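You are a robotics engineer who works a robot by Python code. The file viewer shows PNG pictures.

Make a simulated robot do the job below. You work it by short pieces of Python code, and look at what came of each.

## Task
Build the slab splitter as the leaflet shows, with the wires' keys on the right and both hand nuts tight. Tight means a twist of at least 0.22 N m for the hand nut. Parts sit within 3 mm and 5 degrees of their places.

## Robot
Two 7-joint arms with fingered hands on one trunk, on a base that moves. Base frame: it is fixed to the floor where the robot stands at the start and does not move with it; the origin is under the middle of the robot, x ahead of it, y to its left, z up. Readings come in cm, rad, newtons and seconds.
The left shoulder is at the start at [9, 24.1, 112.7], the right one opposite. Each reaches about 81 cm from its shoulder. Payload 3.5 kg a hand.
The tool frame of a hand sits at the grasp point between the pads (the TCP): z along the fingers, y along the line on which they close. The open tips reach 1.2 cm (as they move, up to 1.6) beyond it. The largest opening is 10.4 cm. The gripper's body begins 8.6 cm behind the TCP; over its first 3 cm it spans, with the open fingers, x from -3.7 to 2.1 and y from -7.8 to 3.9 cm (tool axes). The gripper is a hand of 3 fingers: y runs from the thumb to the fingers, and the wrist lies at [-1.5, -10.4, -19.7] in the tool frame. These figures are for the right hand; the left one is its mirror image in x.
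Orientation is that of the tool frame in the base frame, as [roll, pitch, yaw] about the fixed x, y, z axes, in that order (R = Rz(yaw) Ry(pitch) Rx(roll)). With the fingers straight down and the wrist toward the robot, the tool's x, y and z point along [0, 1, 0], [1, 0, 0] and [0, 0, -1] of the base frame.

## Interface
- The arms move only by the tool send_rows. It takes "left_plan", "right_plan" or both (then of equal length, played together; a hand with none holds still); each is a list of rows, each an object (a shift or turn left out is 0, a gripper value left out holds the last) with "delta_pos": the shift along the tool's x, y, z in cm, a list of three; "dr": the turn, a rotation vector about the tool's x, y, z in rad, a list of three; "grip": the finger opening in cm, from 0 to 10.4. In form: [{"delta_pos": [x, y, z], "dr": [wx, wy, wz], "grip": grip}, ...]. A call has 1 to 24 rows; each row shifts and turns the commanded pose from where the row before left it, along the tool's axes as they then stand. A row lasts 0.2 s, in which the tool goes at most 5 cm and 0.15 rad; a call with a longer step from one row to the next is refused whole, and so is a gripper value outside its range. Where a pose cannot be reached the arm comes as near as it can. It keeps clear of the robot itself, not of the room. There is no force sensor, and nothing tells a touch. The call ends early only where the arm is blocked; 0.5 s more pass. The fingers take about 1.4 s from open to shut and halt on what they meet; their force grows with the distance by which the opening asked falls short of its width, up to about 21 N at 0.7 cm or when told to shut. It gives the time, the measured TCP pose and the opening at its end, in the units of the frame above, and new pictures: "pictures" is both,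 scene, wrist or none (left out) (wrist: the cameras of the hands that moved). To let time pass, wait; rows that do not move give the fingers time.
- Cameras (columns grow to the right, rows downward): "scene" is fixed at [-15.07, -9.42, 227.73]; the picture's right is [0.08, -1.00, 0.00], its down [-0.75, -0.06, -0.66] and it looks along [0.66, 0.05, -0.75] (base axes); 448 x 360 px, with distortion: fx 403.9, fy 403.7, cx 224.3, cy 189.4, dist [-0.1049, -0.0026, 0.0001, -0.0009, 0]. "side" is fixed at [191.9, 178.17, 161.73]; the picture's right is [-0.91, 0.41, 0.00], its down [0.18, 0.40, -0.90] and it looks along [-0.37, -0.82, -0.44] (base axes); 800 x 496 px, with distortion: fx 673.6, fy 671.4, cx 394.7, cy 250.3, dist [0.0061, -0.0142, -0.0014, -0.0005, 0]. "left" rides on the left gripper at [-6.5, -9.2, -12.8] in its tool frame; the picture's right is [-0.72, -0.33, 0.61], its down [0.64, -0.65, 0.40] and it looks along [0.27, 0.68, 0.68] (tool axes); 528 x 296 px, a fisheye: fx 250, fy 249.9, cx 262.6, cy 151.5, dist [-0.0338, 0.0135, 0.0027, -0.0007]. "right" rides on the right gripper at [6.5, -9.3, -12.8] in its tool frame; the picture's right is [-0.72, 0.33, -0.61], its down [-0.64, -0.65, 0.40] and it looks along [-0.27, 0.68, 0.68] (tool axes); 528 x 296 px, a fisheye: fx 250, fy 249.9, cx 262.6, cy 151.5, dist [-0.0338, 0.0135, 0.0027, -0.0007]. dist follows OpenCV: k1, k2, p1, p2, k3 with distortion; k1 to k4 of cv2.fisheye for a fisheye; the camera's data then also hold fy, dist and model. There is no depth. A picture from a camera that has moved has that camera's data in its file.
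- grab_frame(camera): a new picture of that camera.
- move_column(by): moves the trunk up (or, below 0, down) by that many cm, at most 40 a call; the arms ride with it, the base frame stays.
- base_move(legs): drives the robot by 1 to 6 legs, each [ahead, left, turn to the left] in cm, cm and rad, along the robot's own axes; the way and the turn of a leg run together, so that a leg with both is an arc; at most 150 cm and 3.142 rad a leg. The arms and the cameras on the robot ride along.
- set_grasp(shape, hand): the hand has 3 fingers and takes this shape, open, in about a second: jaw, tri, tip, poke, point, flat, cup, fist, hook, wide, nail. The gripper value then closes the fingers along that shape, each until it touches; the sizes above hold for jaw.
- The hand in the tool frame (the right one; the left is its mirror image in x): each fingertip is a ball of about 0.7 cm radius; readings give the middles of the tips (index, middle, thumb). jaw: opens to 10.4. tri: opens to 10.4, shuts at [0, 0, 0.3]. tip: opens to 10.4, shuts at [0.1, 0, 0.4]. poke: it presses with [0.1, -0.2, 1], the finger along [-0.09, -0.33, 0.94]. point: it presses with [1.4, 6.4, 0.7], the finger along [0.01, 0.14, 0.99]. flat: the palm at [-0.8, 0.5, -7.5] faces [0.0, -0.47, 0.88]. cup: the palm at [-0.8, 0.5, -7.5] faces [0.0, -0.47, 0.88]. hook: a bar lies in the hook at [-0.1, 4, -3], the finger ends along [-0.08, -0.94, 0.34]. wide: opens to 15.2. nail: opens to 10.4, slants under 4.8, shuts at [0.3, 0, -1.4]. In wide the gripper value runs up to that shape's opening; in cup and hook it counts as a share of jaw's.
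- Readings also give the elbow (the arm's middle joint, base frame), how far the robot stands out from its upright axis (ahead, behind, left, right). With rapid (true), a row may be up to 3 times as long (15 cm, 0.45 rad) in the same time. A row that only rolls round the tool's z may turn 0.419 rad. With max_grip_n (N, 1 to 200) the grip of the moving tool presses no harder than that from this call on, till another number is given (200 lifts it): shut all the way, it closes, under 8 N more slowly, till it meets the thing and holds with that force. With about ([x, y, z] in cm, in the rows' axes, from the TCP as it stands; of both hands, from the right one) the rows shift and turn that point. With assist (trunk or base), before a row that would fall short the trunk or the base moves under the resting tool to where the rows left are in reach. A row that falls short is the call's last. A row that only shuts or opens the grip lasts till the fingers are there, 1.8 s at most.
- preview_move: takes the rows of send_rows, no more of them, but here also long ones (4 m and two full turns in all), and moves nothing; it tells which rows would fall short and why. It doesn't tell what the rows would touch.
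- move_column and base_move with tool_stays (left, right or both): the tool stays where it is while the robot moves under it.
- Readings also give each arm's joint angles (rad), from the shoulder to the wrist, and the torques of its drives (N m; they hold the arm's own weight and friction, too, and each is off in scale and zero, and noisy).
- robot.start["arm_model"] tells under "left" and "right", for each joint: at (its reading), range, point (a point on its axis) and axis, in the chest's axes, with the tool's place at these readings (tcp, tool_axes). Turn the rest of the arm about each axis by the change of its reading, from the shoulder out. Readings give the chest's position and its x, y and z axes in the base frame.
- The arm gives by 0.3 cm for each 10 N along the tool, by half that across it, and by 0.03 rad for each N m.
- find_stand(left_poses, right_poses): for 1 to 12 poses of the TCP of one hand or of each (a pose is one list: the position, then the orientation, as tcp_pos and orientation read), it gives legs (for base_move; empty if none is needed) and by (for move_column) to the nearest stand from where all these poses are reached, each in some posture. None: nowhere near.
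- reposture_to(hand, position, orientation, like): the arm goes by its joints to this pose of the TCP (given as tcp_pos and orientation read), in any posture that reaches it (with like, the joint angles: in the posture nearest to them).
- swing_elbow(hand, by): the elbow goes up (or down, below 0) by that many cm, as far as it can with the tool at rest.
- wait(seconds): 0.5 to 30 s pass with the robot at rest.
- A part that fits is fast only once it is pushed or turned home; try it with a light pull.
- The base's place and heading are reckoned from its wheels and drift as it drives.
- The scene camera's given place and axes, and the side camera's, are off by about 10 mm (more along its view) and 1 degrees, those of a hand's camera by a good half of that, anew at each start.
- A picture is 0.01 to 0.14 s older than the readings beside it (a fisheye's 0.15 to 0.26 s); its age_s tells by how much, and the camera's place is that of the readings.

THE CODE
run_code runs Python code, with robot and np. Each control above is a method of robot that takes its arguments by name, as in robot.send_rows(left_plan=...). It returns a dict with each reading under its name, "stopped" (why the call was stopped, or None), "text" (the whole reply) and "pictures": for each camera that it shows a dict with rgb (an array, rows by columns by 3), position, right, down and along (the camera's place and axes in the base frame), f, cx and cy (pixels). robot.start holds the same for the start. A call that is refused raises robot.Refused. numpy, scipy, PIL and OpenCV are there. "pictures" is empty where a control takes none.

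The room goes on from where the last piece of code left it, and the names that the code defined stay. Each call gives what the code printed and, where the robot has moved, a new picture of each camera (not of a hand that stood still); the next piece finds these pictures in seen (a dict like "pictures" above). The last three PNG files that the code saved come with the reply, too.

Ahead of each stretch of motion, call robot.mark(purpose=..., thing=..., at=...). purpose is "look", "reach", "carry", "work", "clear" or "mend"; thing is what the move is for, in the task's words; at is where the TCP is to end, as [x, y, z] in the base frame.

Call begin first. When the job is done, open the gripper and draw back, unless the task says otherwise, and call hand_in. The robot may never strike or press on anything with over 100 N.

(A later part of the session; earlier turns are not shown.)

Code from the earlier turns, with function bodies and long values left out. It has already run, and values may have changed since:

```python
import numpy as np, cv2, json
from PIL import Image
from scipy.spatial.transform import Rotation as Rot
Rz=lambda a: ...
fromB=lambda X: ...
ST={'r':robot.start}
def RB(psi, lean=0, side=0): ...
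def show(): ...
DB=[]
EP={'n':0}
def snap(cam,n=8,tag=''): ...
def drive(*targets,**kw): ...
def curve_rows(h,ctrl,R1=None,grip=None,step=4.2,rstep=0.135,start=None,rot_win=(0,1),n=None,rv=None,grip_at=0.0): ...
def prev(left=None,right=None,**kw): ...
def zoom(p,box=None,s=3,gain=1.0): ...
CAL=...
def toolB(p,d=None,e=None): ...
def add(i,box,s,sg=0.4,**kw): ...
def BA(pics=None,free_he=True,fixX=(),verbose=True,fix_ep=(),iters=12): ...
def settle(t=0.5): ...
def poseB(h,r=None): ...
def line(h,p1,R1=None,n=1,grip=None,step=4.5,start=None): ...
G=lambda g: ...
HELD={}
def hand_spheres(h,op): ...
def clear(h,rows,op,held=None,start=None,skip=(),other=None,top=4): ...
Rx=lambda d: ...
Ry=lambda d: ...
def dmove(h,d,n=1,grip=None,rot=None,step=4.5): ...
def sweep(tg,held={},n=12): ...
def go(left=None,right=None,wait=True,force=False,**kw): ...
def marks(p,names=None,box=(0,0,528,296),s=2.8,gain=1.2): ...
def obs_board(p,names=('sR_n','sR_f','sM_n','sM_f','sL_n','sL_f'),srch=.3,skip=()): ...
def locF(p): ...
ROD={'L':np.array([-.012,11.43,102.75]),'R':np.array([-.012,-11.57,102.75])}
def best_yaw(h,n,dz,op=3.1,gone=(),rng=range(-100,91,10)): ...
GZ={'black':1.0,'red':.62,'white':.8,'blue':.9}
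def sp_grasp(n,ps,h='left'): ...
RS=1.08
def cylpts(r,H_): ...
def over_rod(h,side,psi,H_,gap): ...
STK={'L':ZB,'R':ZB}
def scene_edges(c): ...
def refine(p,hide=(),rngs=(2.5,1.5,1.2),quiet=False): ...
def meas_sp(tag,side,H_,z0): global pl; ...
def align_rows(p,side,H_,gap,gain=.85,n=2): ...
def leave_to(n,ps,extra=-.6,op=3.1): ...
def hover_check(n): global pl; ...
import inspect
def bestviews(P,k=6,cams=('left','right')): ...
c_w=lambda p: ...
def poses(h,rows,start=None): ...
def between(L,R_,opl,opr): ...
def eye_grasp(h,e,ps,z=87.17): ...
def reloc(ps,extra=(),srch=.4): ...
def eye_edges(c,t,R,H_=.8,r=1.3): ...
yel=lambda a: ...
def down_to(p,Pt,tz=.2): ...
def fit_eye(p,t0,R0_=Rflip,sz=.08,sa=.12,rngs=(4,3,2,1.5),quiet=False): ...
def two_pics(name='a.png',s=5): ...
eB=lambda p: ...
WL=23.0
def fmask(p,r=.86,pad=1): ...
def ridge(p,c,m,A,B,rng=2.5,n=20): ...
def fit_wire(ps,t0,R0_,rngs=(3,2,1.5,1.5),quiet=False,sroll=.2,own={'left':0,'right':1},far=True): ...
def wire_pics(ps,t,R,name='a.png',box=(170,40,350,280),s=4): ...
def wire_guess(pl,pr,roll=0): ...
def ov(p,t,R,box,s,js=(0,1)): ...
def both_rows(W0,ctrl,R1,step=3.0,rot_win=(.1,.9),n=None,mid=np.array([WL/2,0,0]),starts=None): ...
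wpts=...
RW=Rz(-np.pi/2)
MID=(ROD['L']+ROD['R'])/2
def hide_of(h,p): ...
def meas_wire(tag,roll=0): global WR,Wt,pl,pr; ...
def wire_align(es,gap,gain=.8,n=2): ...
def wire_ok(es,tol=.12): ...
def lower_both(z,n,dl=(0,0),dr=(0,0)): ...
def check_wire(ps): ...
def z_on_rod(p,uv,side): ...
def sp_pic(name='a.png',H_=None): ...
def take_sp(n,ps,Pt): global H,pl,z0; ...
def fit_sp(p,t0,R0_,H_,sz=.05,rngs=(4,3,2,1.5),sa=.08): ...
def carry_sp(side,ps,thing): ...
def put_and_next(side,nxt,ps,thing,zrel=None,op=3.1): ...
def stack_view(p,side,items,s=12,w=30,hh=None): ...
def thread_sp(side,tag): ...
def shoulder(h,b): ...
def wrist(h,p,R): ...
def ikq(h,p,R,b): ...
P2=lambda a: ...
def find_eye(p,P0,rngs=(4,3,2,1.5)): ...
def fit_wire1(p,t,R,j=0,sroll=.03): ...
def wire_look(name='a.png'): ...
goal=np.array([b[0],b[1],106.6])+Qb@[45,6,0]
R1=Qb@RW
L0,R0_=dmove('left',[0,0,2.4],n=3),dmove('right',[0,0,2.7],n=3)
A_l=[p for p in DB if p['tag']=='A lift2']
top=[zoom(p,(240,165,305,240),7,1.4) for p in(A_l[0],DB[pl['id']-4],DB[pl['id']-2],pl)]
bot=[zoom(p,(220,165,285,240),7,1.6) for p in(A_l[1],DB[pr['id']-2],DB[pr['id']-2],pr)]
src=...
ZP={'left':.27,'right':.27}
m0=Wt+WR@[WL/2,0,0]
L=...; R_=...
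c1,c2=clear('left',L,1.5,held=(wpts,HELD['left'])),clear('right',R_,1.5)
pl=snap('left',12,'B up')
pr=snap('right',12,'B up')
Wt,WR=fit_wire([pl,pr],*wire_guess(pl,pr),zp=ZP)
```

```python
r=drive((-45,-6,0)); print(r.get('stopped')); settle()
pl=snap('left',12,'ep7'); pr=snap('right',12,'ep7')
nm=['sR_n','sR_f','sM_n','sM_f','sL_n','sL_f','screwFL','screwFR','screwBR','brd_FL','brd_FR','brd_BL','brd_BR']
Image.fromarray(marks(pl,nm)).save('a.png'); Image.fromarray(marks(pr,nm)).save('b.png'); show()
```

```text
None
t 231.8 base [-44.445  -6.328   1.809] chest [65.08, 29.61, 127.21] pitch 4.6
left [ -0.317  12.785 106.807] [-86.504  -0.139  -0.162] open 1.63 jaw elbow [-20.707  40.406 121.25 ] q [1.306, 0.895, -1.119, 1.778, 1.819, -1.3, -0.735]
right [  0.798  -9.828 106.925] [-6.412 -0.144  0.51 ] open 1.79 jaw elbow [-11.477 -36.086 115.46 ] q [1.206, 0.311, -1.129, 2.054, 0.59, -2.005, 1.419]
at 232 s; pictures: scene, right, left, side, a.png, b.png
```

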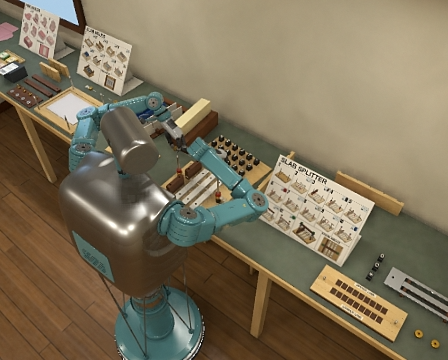

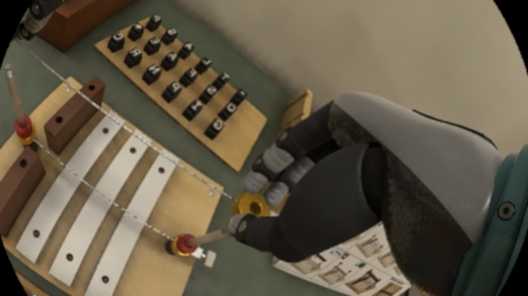

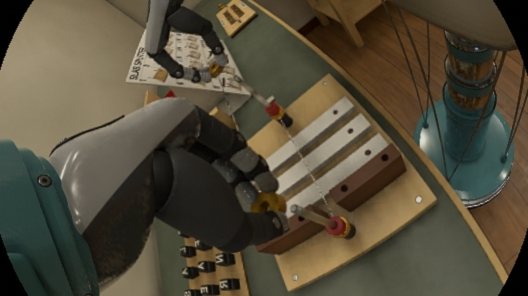

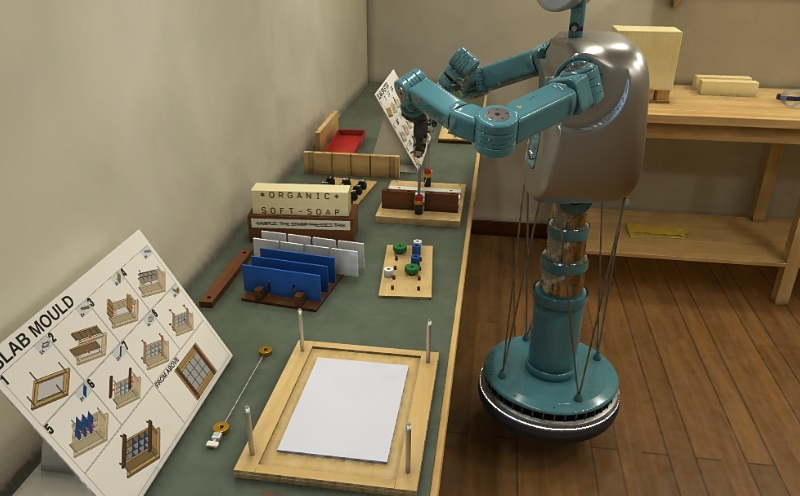

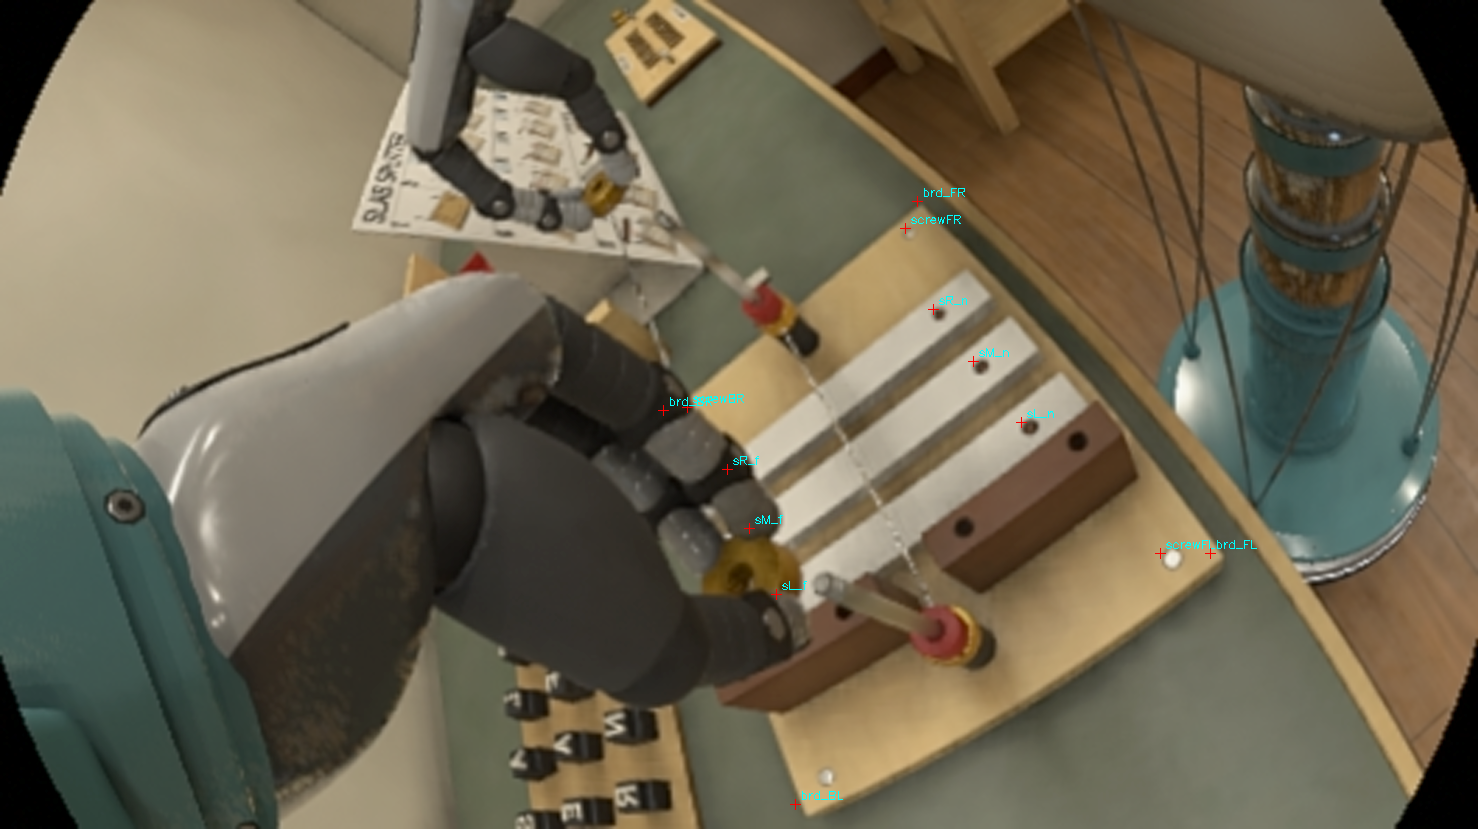

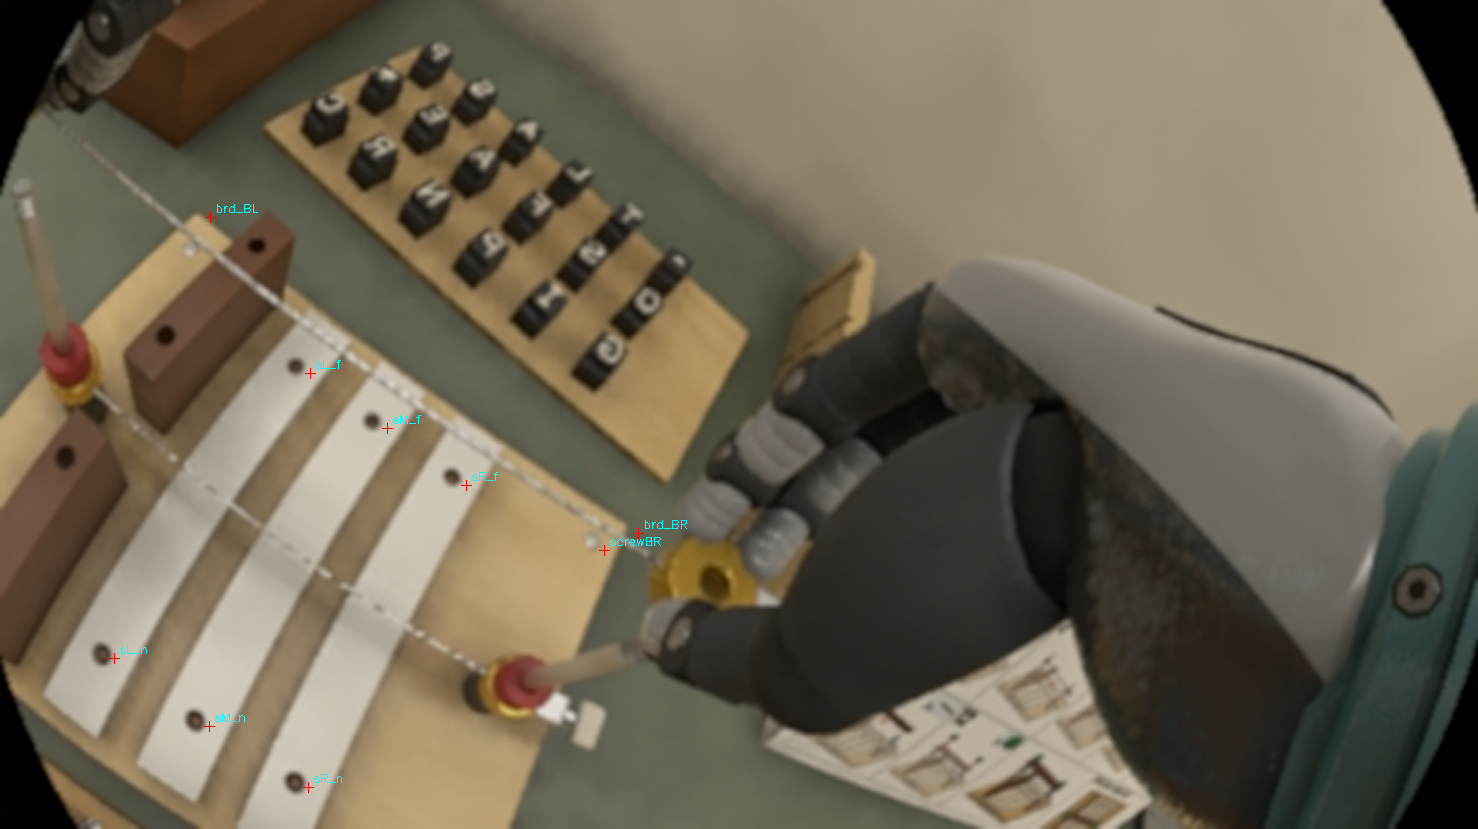

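```python
add(pl['id'],(0,0),2.8,.5,sR_n=(938,313),sM_n=(981,366),sL_n=(1029,426),screwFL=(1172,558))
add(pr['id'],(0,0),2.8,.5,sL_f=(296,366),sM_f=(372,421),sR_f=(452,477),sL_n=(102,654),sM_n=(195,720),sR_n=(295,782))
def fit_ep(ps): BA(pics=[p['id'] for p in ps],free_he=False,fixX=set(CAL['X']),fix_ep=set(CAL['ep'])-{EP['n']},verbose=2)
fit_ep([pl,pr]); 
for p in(pl,pr): print(obs_board(p,('sR_n','sM_n','sL_n')+(('sR_f','sM_f','sL_f') if p is pr else ())))
fit_ep([pl,pr]); X=CAL['X']; show()
def meas_wire(tag,roll=0):
    global pl,pr,Wt,WR
    pl=snap('left',14,tag); pr=snap('right',14,tag); o=[]
    for p in(pl,pr):
        oth=pr if p is pl else pl; Po,Ro=toolB(oth); Sx=hand_spheres(oth['cam'],1.5)[:14]; Q=Po+Sx[:,:3]@Ro.T
        o.append(refine(p,[hide_of(p['cam'],p),np.vstack([Q+d for d in np.vstack([np.eye(3),-np.eye(3)])])]))
    Wt,WR=fit_wire([pl,pr],*wire_guess(pl,pr,roll),zp=ZP)
    es=[Wt+fit_wire.off[k]+WR@[WL*k,0,-.8]-ROD['LR'[k]] for k in(0,1)]; print('bottom - tip  L',es[0],' R',es[1]); meas_wire.o=o; return es
es=meas_wire('B arrive')
L,R_=both_rows((Wt,WR),[MID+[0,0,3],MID+[0,0,.8+.6]],RW,n=4,rot_win=(0,.8))
go(L,R_); es=meas_wire('B over'); wire_look()
```

```text
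('ep', 7) [103.4908, 13.2143, -0.5517] sd [0.0393, 0.0394, 0.0026]
pic 128 left ep7 4 med 0.27 [ 0.003  0.005 -0.006  0.    -0.     0.   ] []
pic 129 right ep7 6 med 0.25 [-0.003 -0.005  0.002 -0.     0.     0.   ] []
['sR_n', 'sM_n', 'sL_n']
['sR_n', 'sM_n', 'sL_n', 'sR_f', 'sM_f', 'sL_f']
('ep', 7) [103.4985, 13.2372, -0.5514] sd [0.0326, 0.0334, 0.0015]
pic 128 left ep7 4 med 0.09 [ 0.002  0.005 -0.001  0.    -0.     0.   ] []
pic 129 right ep7 6 med 0.14 [-0.002 -0.005 -0.007 -0.     0.     0.   ] []
t 231.8 base [-44.378  -6.429   1.055] chest [65.08, 29.61, 127.21] pitch 4.6
left [ -0.002  12.102 106.807] [-87.258  -0.139  -0.162] open 1.63 jaw elbow [-20.026  39.988 121.25 ] q [1.306, 0.895, -1.119, 1.778, 1.819, -1.3, -0.735]
right [  0.815 -10.524 106.925] [-7.166 -0.144  0.51 ] open 1.79 jaw elbow [-11.804 -36.618 115.46 ] q [1.206, 0.311, -1.129, 2.054, 0.59, -2.005, 1.419]
 refine 130 n 181 med 0.16 [-0.02   0.003  0.011  0.    -0.001 -0.   ] sd [0.025 0.029 0.039]
 refine 131 n 250 med 0.20 [-0.01  -0.002  0.031 -0.     0.001  0.   ] sd [0.017 0.02  0.027]
wire n [42, 23] [4, 9] med 0.22 sd [0.023 0.019 0.038] 0.9 off [ 0.037 -0.116  0.083] 
 plain [  0.475  12.131 106.595] keyed [  0.693 -10.868 106.615] roll,pitch,yaw [ -2.48  -0.05 -89.46] 
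 in hands {'left': array([ 0.49 , -0.082,  0.292]), 'right': array([-0.358, -0.051,  0.27 ])}
bottom - tip  L [0.434 0.758 3.005]  R [0.689 0.643 3.107]
left [ -0.513  11.311 104.346] [-87.68   0.09   2.3 ] open 1.65 elb [-21.  41. 120.] t 233.7
right [ -0.104 -11.216 104.357] [-7.61  2.3   0.69] open 1.73 elb [-12. -38. 116.] t 233.7
 refine 132 n 165 med 0.15 [-0.01   0.007 -0.002  0.     0.    -0.001] sd [0.025 0.025 0.037]
 refine 133 n 228 med 0.19 [ 0.074 -0.006  0.01   0.     0.001 -0.002] sd [0.018 0.018 0.025]
wire n [43, 23] [6, 11] med 0.26 sd [0.024 0.018 0.037] 1.0 off [ 0.052 -0.175  0.052] 
 plain [ -0.034  11.417 104.112] keyed [ -0.108 -11.582 104.094] roll,pitch,yaw [  1.43   0.04 -90.18] 
 in hands {'left': array([ 0.49 , -0.162,  0.294]), 'right': array([-0.39 , -0.058,  0.255])}
bottom - tip  L [-0.028  0.075  0.536]  R [-0.05  -0.099  0.571]
at 234 s; pictures: scene, right, left, side, a.png
```

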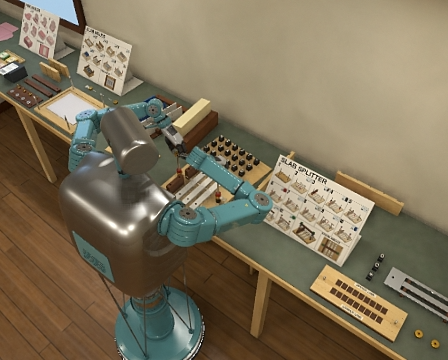

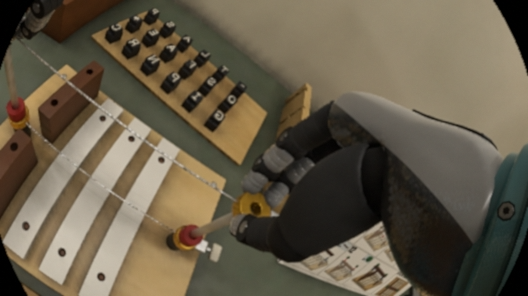

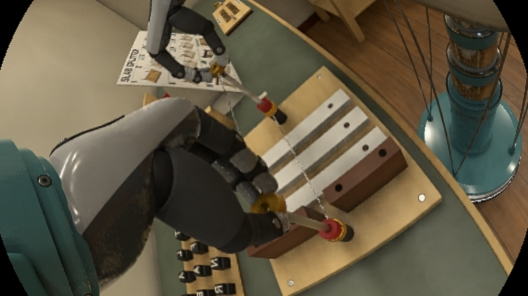

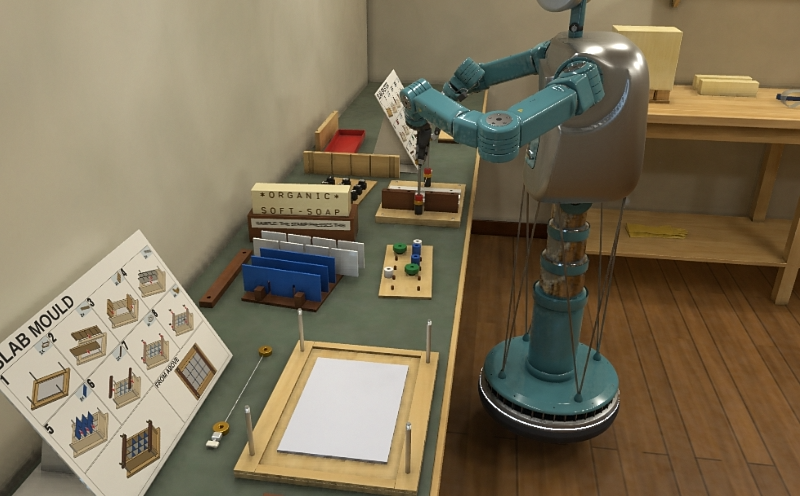

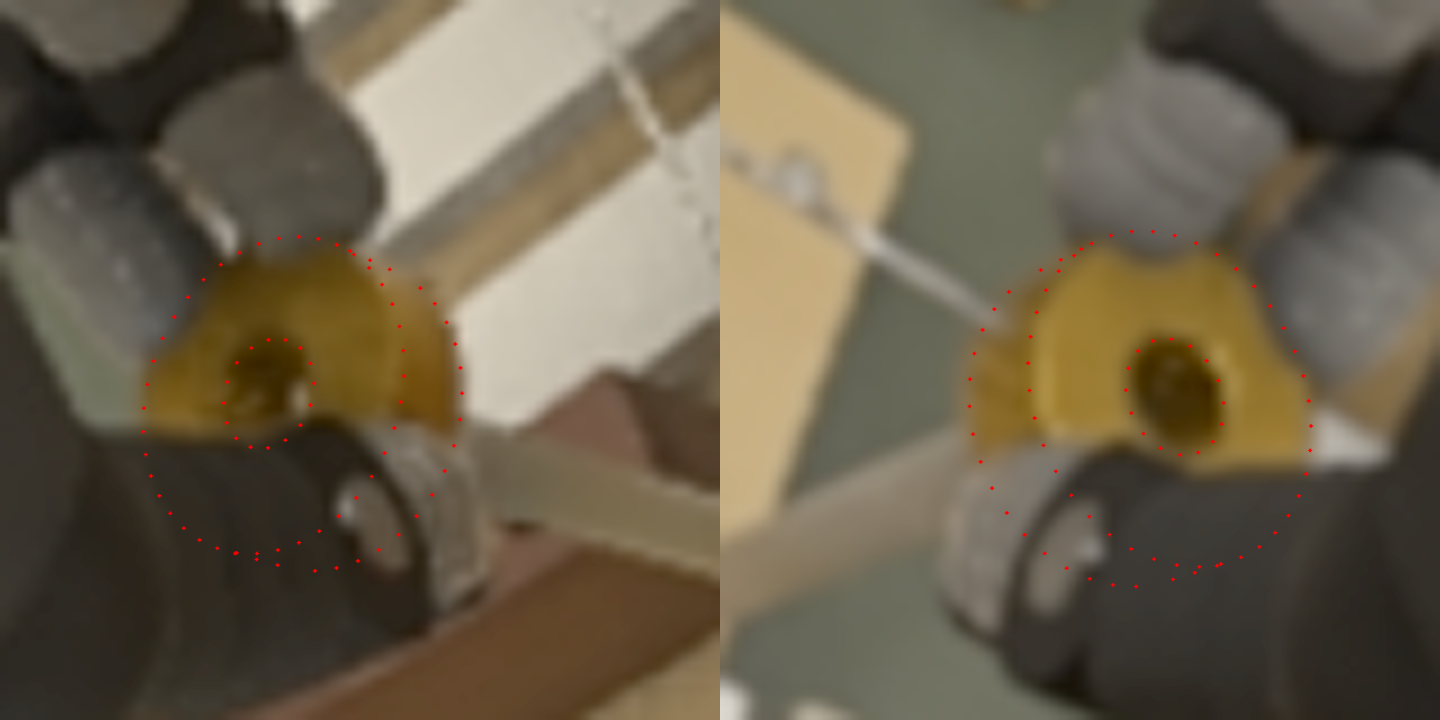

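```python
go(dmove('left',[0,0,-1.65],n=5),dmove('right',[.02,0,-1.65],n=5)); es=meas_wire('B in'); wire_look()
```

```text
left [ -0.595  11.302 102.687] [-87.75   0.07   2.26] open 1.57 elb [-21.  40. 120.] t 235.7
right [  0.061 -11.168 103.05 ] [-7.7   2.46  0.85] open 1.9 elb [-12. -39. 117.] t 235.7
 refine 134 n 158 med 0.16 [ 0.001  0.007  0.003 -0.     0.001  0.   ] sd [0.024 0.024 0.036]
 refine 135 n 215 med 0.21 [-0.005 -0.045  0.035 -0.001  0.001 -0.   ] sd [0.018 0.017 0.025]
wire n [37, 23] [5, 10] med 0.17 sd [0.024 0.02  0.038] 0.9 off [ 0.051 -0.118 -0.027] 
 plain [ -0.036  11.399 102.446] keyed [  0.03  -11.598 102.845] roll,pitch,yaw [  0.11  -0.99 -89.84] 
 in hands {'left': array([ 0.503, -0.103,  0.296]), 'right': array([-0.504, -0.003,  0.228])}
bottom - tip  L [-0.048  0.014 -1.09 ]  R [ 0.069 -0.101 -0.719]
at 236 s; pictures: scene, right, left, side, a.png
```

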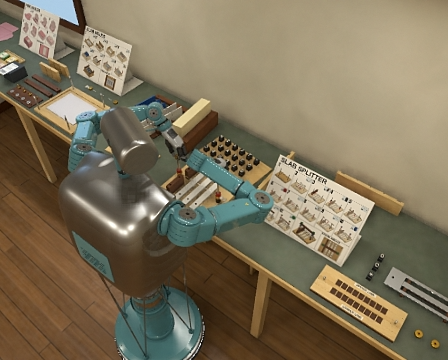

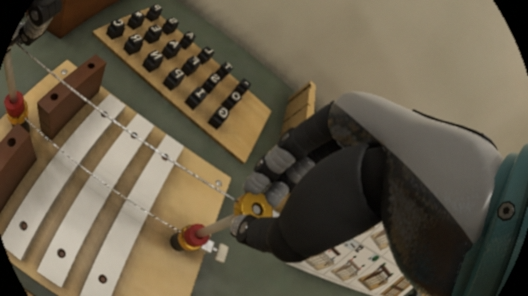

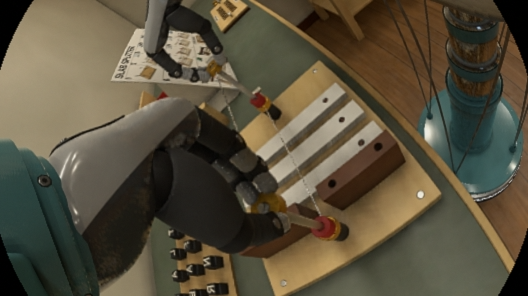

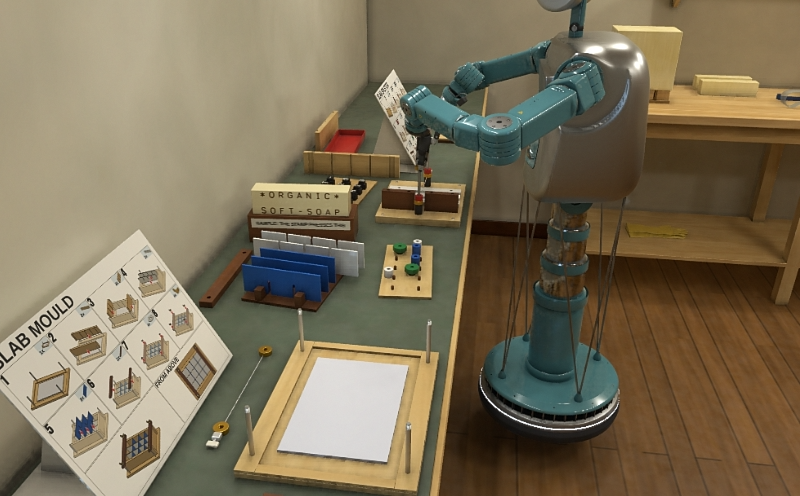

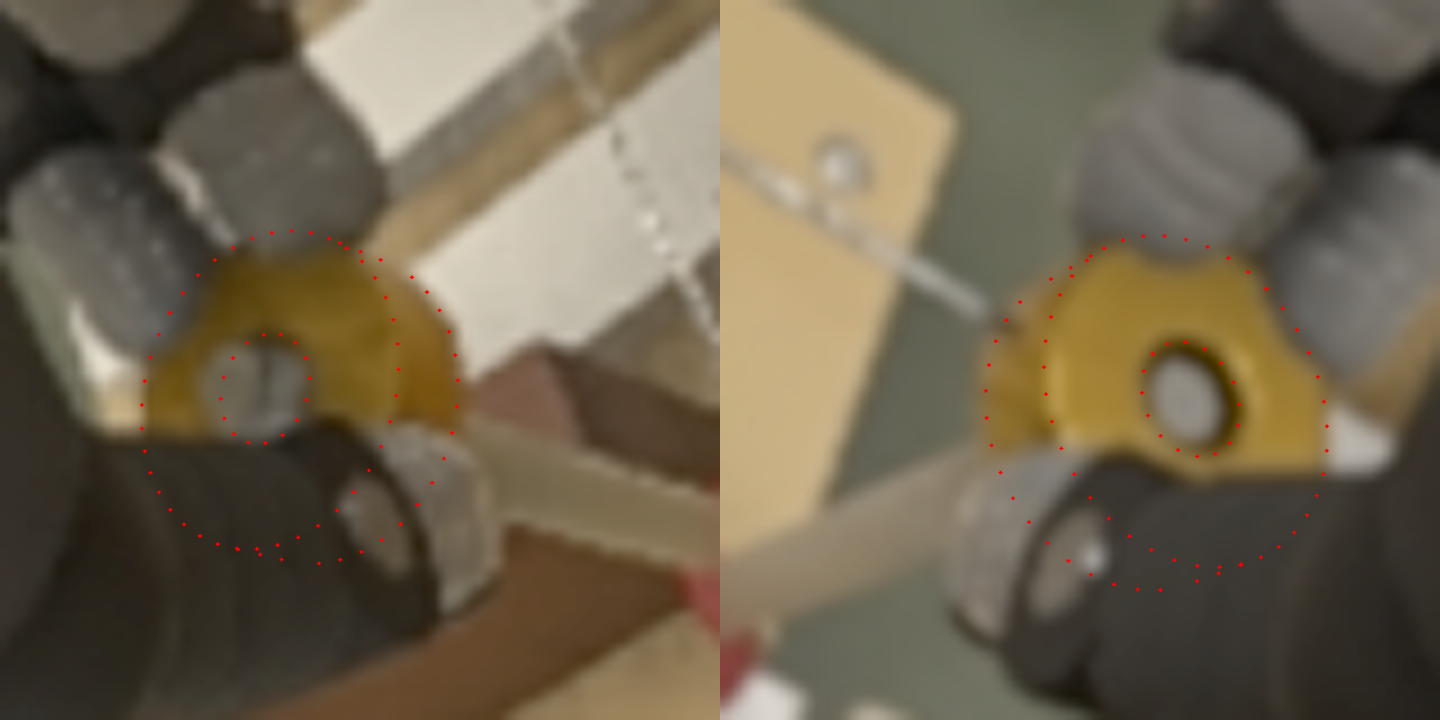

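```python
go(*lower_both(99.6,4,dl=(.03,0),dr=(-.08,-.08)))
a,b=poseB('left')[0],poseB('right')[0]
assert abs(a[2]-99.65)<.4 and abs(b[2]-99.6)<.4
go(*lower_both(96.1,4))
a,b=poseB('left')[0],poseB('right')[0]
pl=snap('left',12,'B down'); pr=snap('right',12,'B down')
Image.fromarray(np.hstack([zoom(pl,(190,110,370,290),4,1.3),zoom(pr,(150,110,330,290),4,1.3)])).save('a.png')
```

```text
left [-0.448 11.334 99.741] [-87.79  -0.01   2.23] open 1.56 elb [-21.  40. 118.] t 237.5
right [ -0.085 -11.294  99.387] [-7.63  2.39  0.77] open 1.77 elb [-13. -39. 115.] t 237.5
left [-0.516 11.407 96.157] [-87.72   0.11   2.16] open 1.65 elb [-22.  40. 117.] t 239.2
right [ -0.068 -11.289  96.033] [-7.64  2.39  0.78] open 1.78 elb [-13. -40. 114.] t 239.2
at 239 s; pictures: scene, right, left, side, a.png
```

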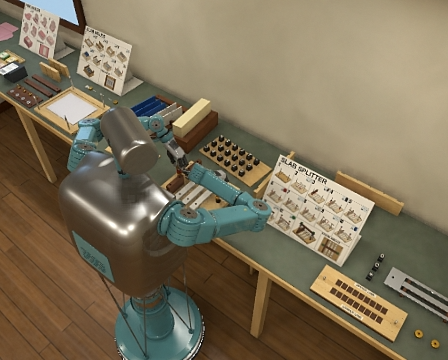

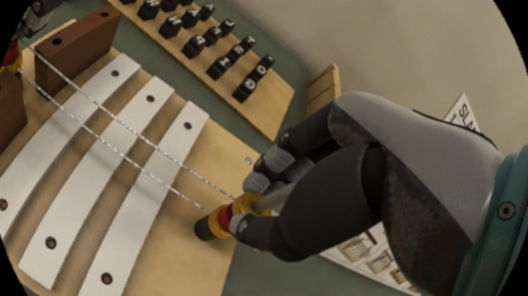

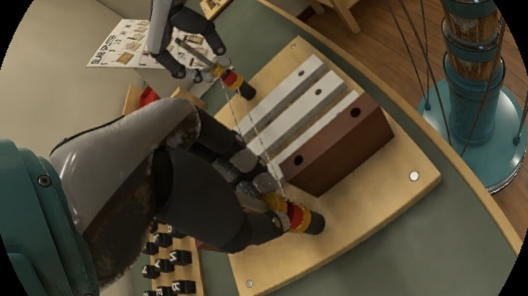

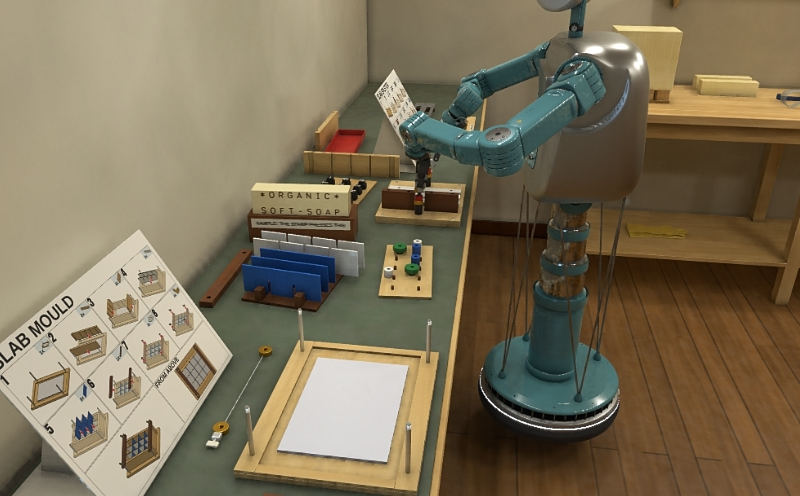

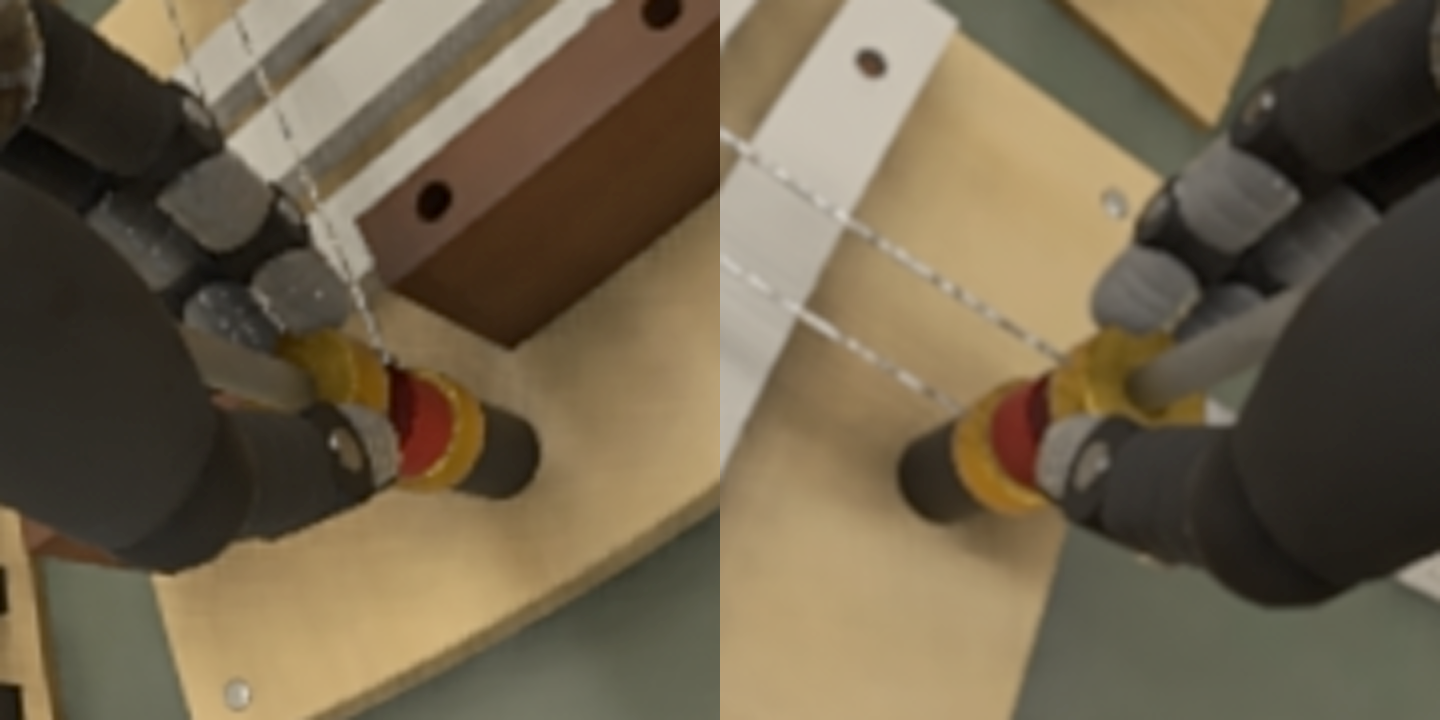

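```python
robot.mark(purpose='clear',thing='wire',at=list(fromB(np.array([a[0],a[1],104.8]))))
go(G(3.1),G(3.3))
STK['L']=STK['R']=93.63+.8
pl=snap('left',12,'B free'); pr=snap('right',12,'B free')
Wt,WR=check_wire([pl,pr])
Image.fromarray(np.hstack([ov(pl,Wt,WR,(190,50,370,290),4),ov(pr,Wt,WR,(150,50,330,290),4)])).save('a.png')
for n,gone in(('white1',()),('white2',('white1',))): print(n,X[n],[(a,b) for a,b,c in best_yaw('left',n,GZ['white'],gone=gone,rng=range(-80,71,10))])
```

```text
left [-0.472 11.315 96.17 ] [-87.82   0.07   2.28] open 2.88 elb [-22.  40. 117.] t 241.0
right [ -0.059 -11.403  95.939] [-7.68  2.3   0.76] open 3.34 elb [-13. -39. 114.] t 241.0
 refine 138 n 123 med 0.17 [-0.011  0.007  0.027 -0.001  0.     0.001] sd [0.022 0.025 0.034]
 refine 139 n 174 med 0.19 [ 0.055 -0.017  0.018  0.     0.002  0.   ] sd [0.013 0.01  0.021]
wire n [46, 20] [3, 10] med 0.20 sd [0.064 0.05  0.125] 0.8 off [ 0.033 -0.051  0.043] 
 plain [ 0.02  11.448 94.692] keyed [ -0.051 -11.552  94.692] roll,pitch,yaw [  0.32  -0.   -90.18] 
 in hands {}
white1 [ 2.865 47.66  88.679] [(-80, 0.14), (-70, -0.18), (-60, -0.47), (-50, -0.63), (-40, -0.6), (-30, -0.37), (-20, -0.07), (-10, 0.26), (0, 0.58), (10, 0.49), (20, 0.48), (30, 0.6), (40, 0.85), (50, 0.7), (60, 0.51), (70, 0.47)]
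white2 [-2.109 31.211 88.676] [(-80, -0.49), (-70, -0.21), (-60, 0.24), (-50, 0.73), (-40, 1.24), (-30, 1.64), (-20, 1.24), (-10, 0.77), (0, 0.26), (10, -0.08), (20, -0.16), (30, -0.16), (40, -0.14), (50, -0.16), (60, -0.59), (70, -0.83)]
at 241 s; pictures: scene, right, left, side, a.png
```

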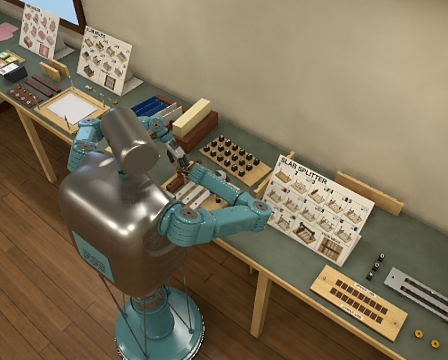

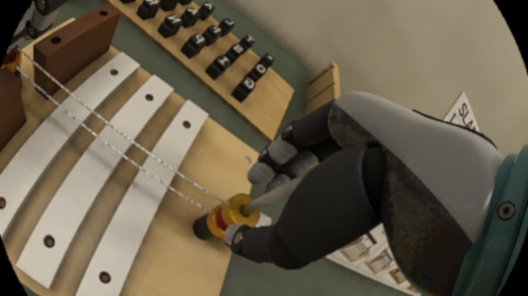

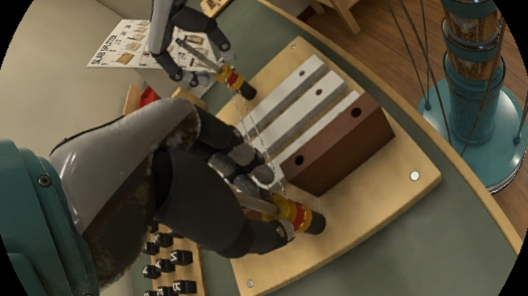

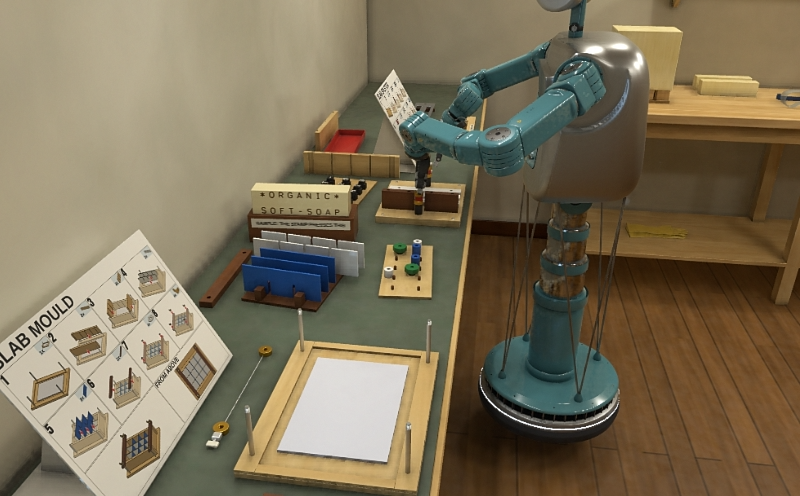

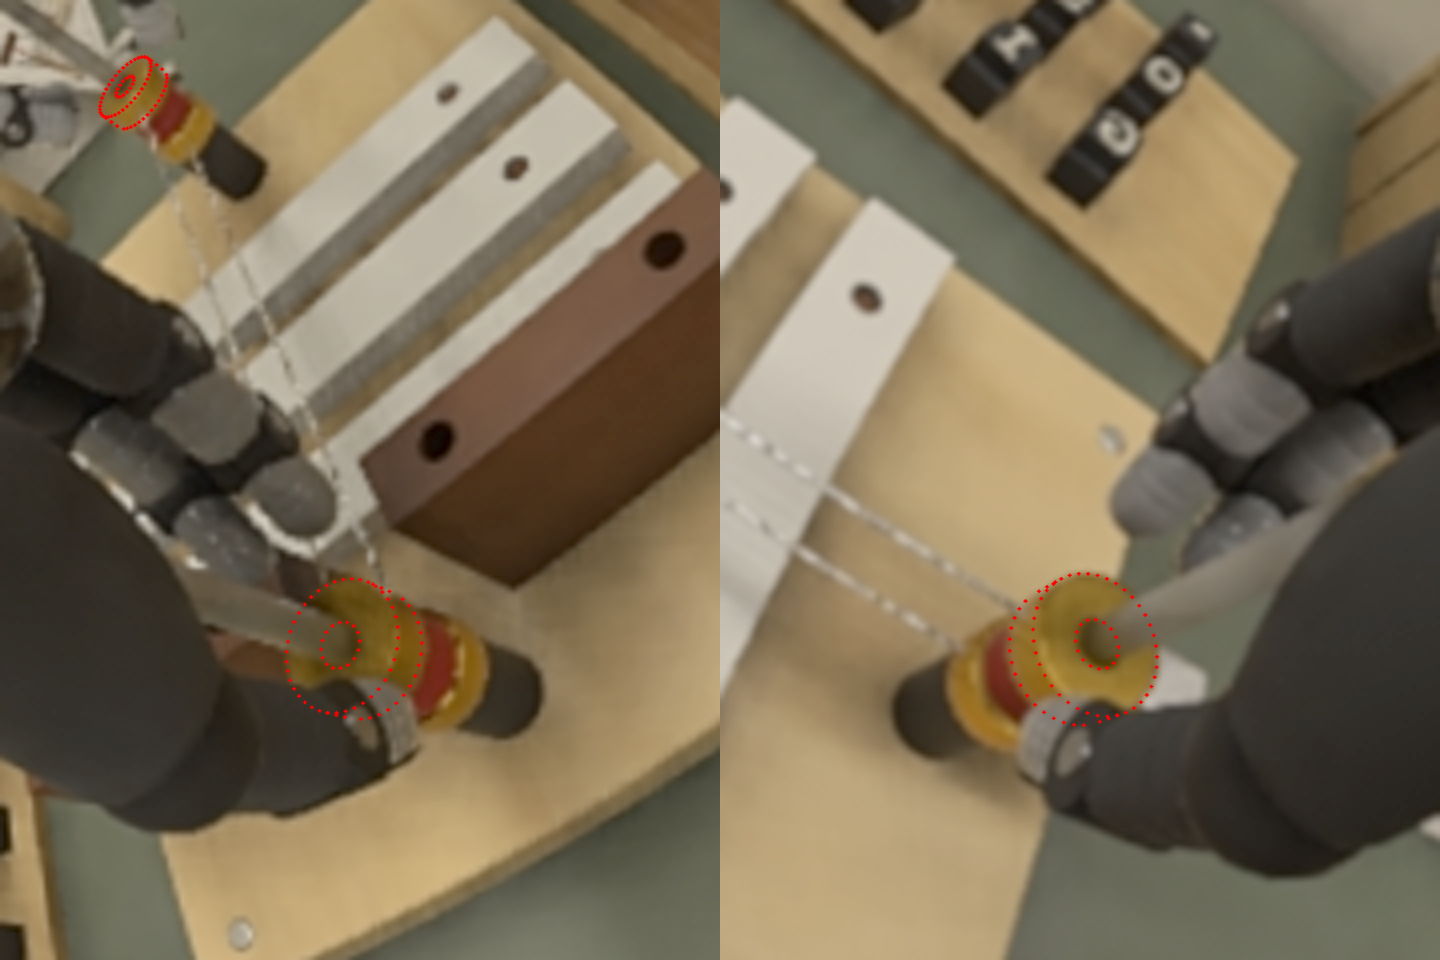

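```python
STK['L']=STK['R']=94.52
def off_rods(nxt,ps,park=(-9,-36,107.),psr=45):
    p,R=poseB('left'); q,Q=poseB('right'); g,Rg=sp_grasp(nxt,ps); top=np.array([p[0],p[1],104.8]); topr=np.array([q[0],q[1],104.8])
    L1=line('left',top,n=3,grip=3.1); R1=line('right',topr,n=3)
    L2=curve_rows('left',[top+[0,2,3],[g[0],(top[1]+g[1])/2+3,108],g+[0,0,14],g+[0,0,3.0]],Rg,start=(top,R),rot_win=(.03,.92))
    R2=curve_rows('right',[topr+[-1,-3,3],np.array(park)],RB(psr),start=(topr,Q),n=9)
    c1,c2=clear('left',L2,3.1,start=(top,R)),clear('right',R2,3.3,start=(topr,Q)); print(len(L2),c1,c2); t=prev(L1+L2,R1+R2); assert 'every row' in t and min(c1[0][1][0],c2[0][1][0])>1,t
    go(L1,R1,wait=False); robot.mark(purpose='reach',thing=nxt[:-1]+' spacer',at=list(fromB(g))); go(L2,R2)
    o=hover_check(nxt); Image.fromarray(zoom(pl,None,2.4,1.2)).save('a.png'); return o
Pt,ok=off_rods('white2',-28); print(ok)
ps_=snap('side',16,'side'); its=[(91.39,3.25,RS),(92.22,.8,1.3),(93.7,1.45,RS),(94.52,.8,1.3)]
Image.fromarray(np.hstack([stack_view(ps_,'L',its,w=24,hh=36),stack_view(ps_,'R',its,w=24,hh=36)])).save('b.png')
```

```text
9 [('rodL', (1.74, 0, 1)), ('white2', (1.86, 8, 2)), ('blue2', (2.28, 8, 2)), ('green1', (2.44, 8, 1))] [('rodR', (2.0, 0, 0)), ('leaflet', (10.44, 8, 17)), ('slatR', (15.5, 0, 2)), ('mouldside', (15.78, 0, 1))]
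left [ -0.549  11.263 104.702] [-87.81   0.04   2.3 ] open 2.84 elb [-21.  41. 120.] t 242.2
right [  0.076 -11.627 104.759] [-7.69  2.28  0.81] open 3.34 elb [-11. -39. 119.] t 242.2
left [-2.265 30.925 91.525] [-28.17  -0.1    0.24] open 2.84 elb [-35.  47. 122.] t 245.0
right [ -9.088 -35.982 107.251] [44.82  0.14 -0.06] open 3.34 elb [-38. -60. 128.] t 245.0
hole [ 0.106 -0.038  0.   ] 0.46573326 107.50787
True
at 245 s; pictures: scene, right, left, side, a.png, b.png
```

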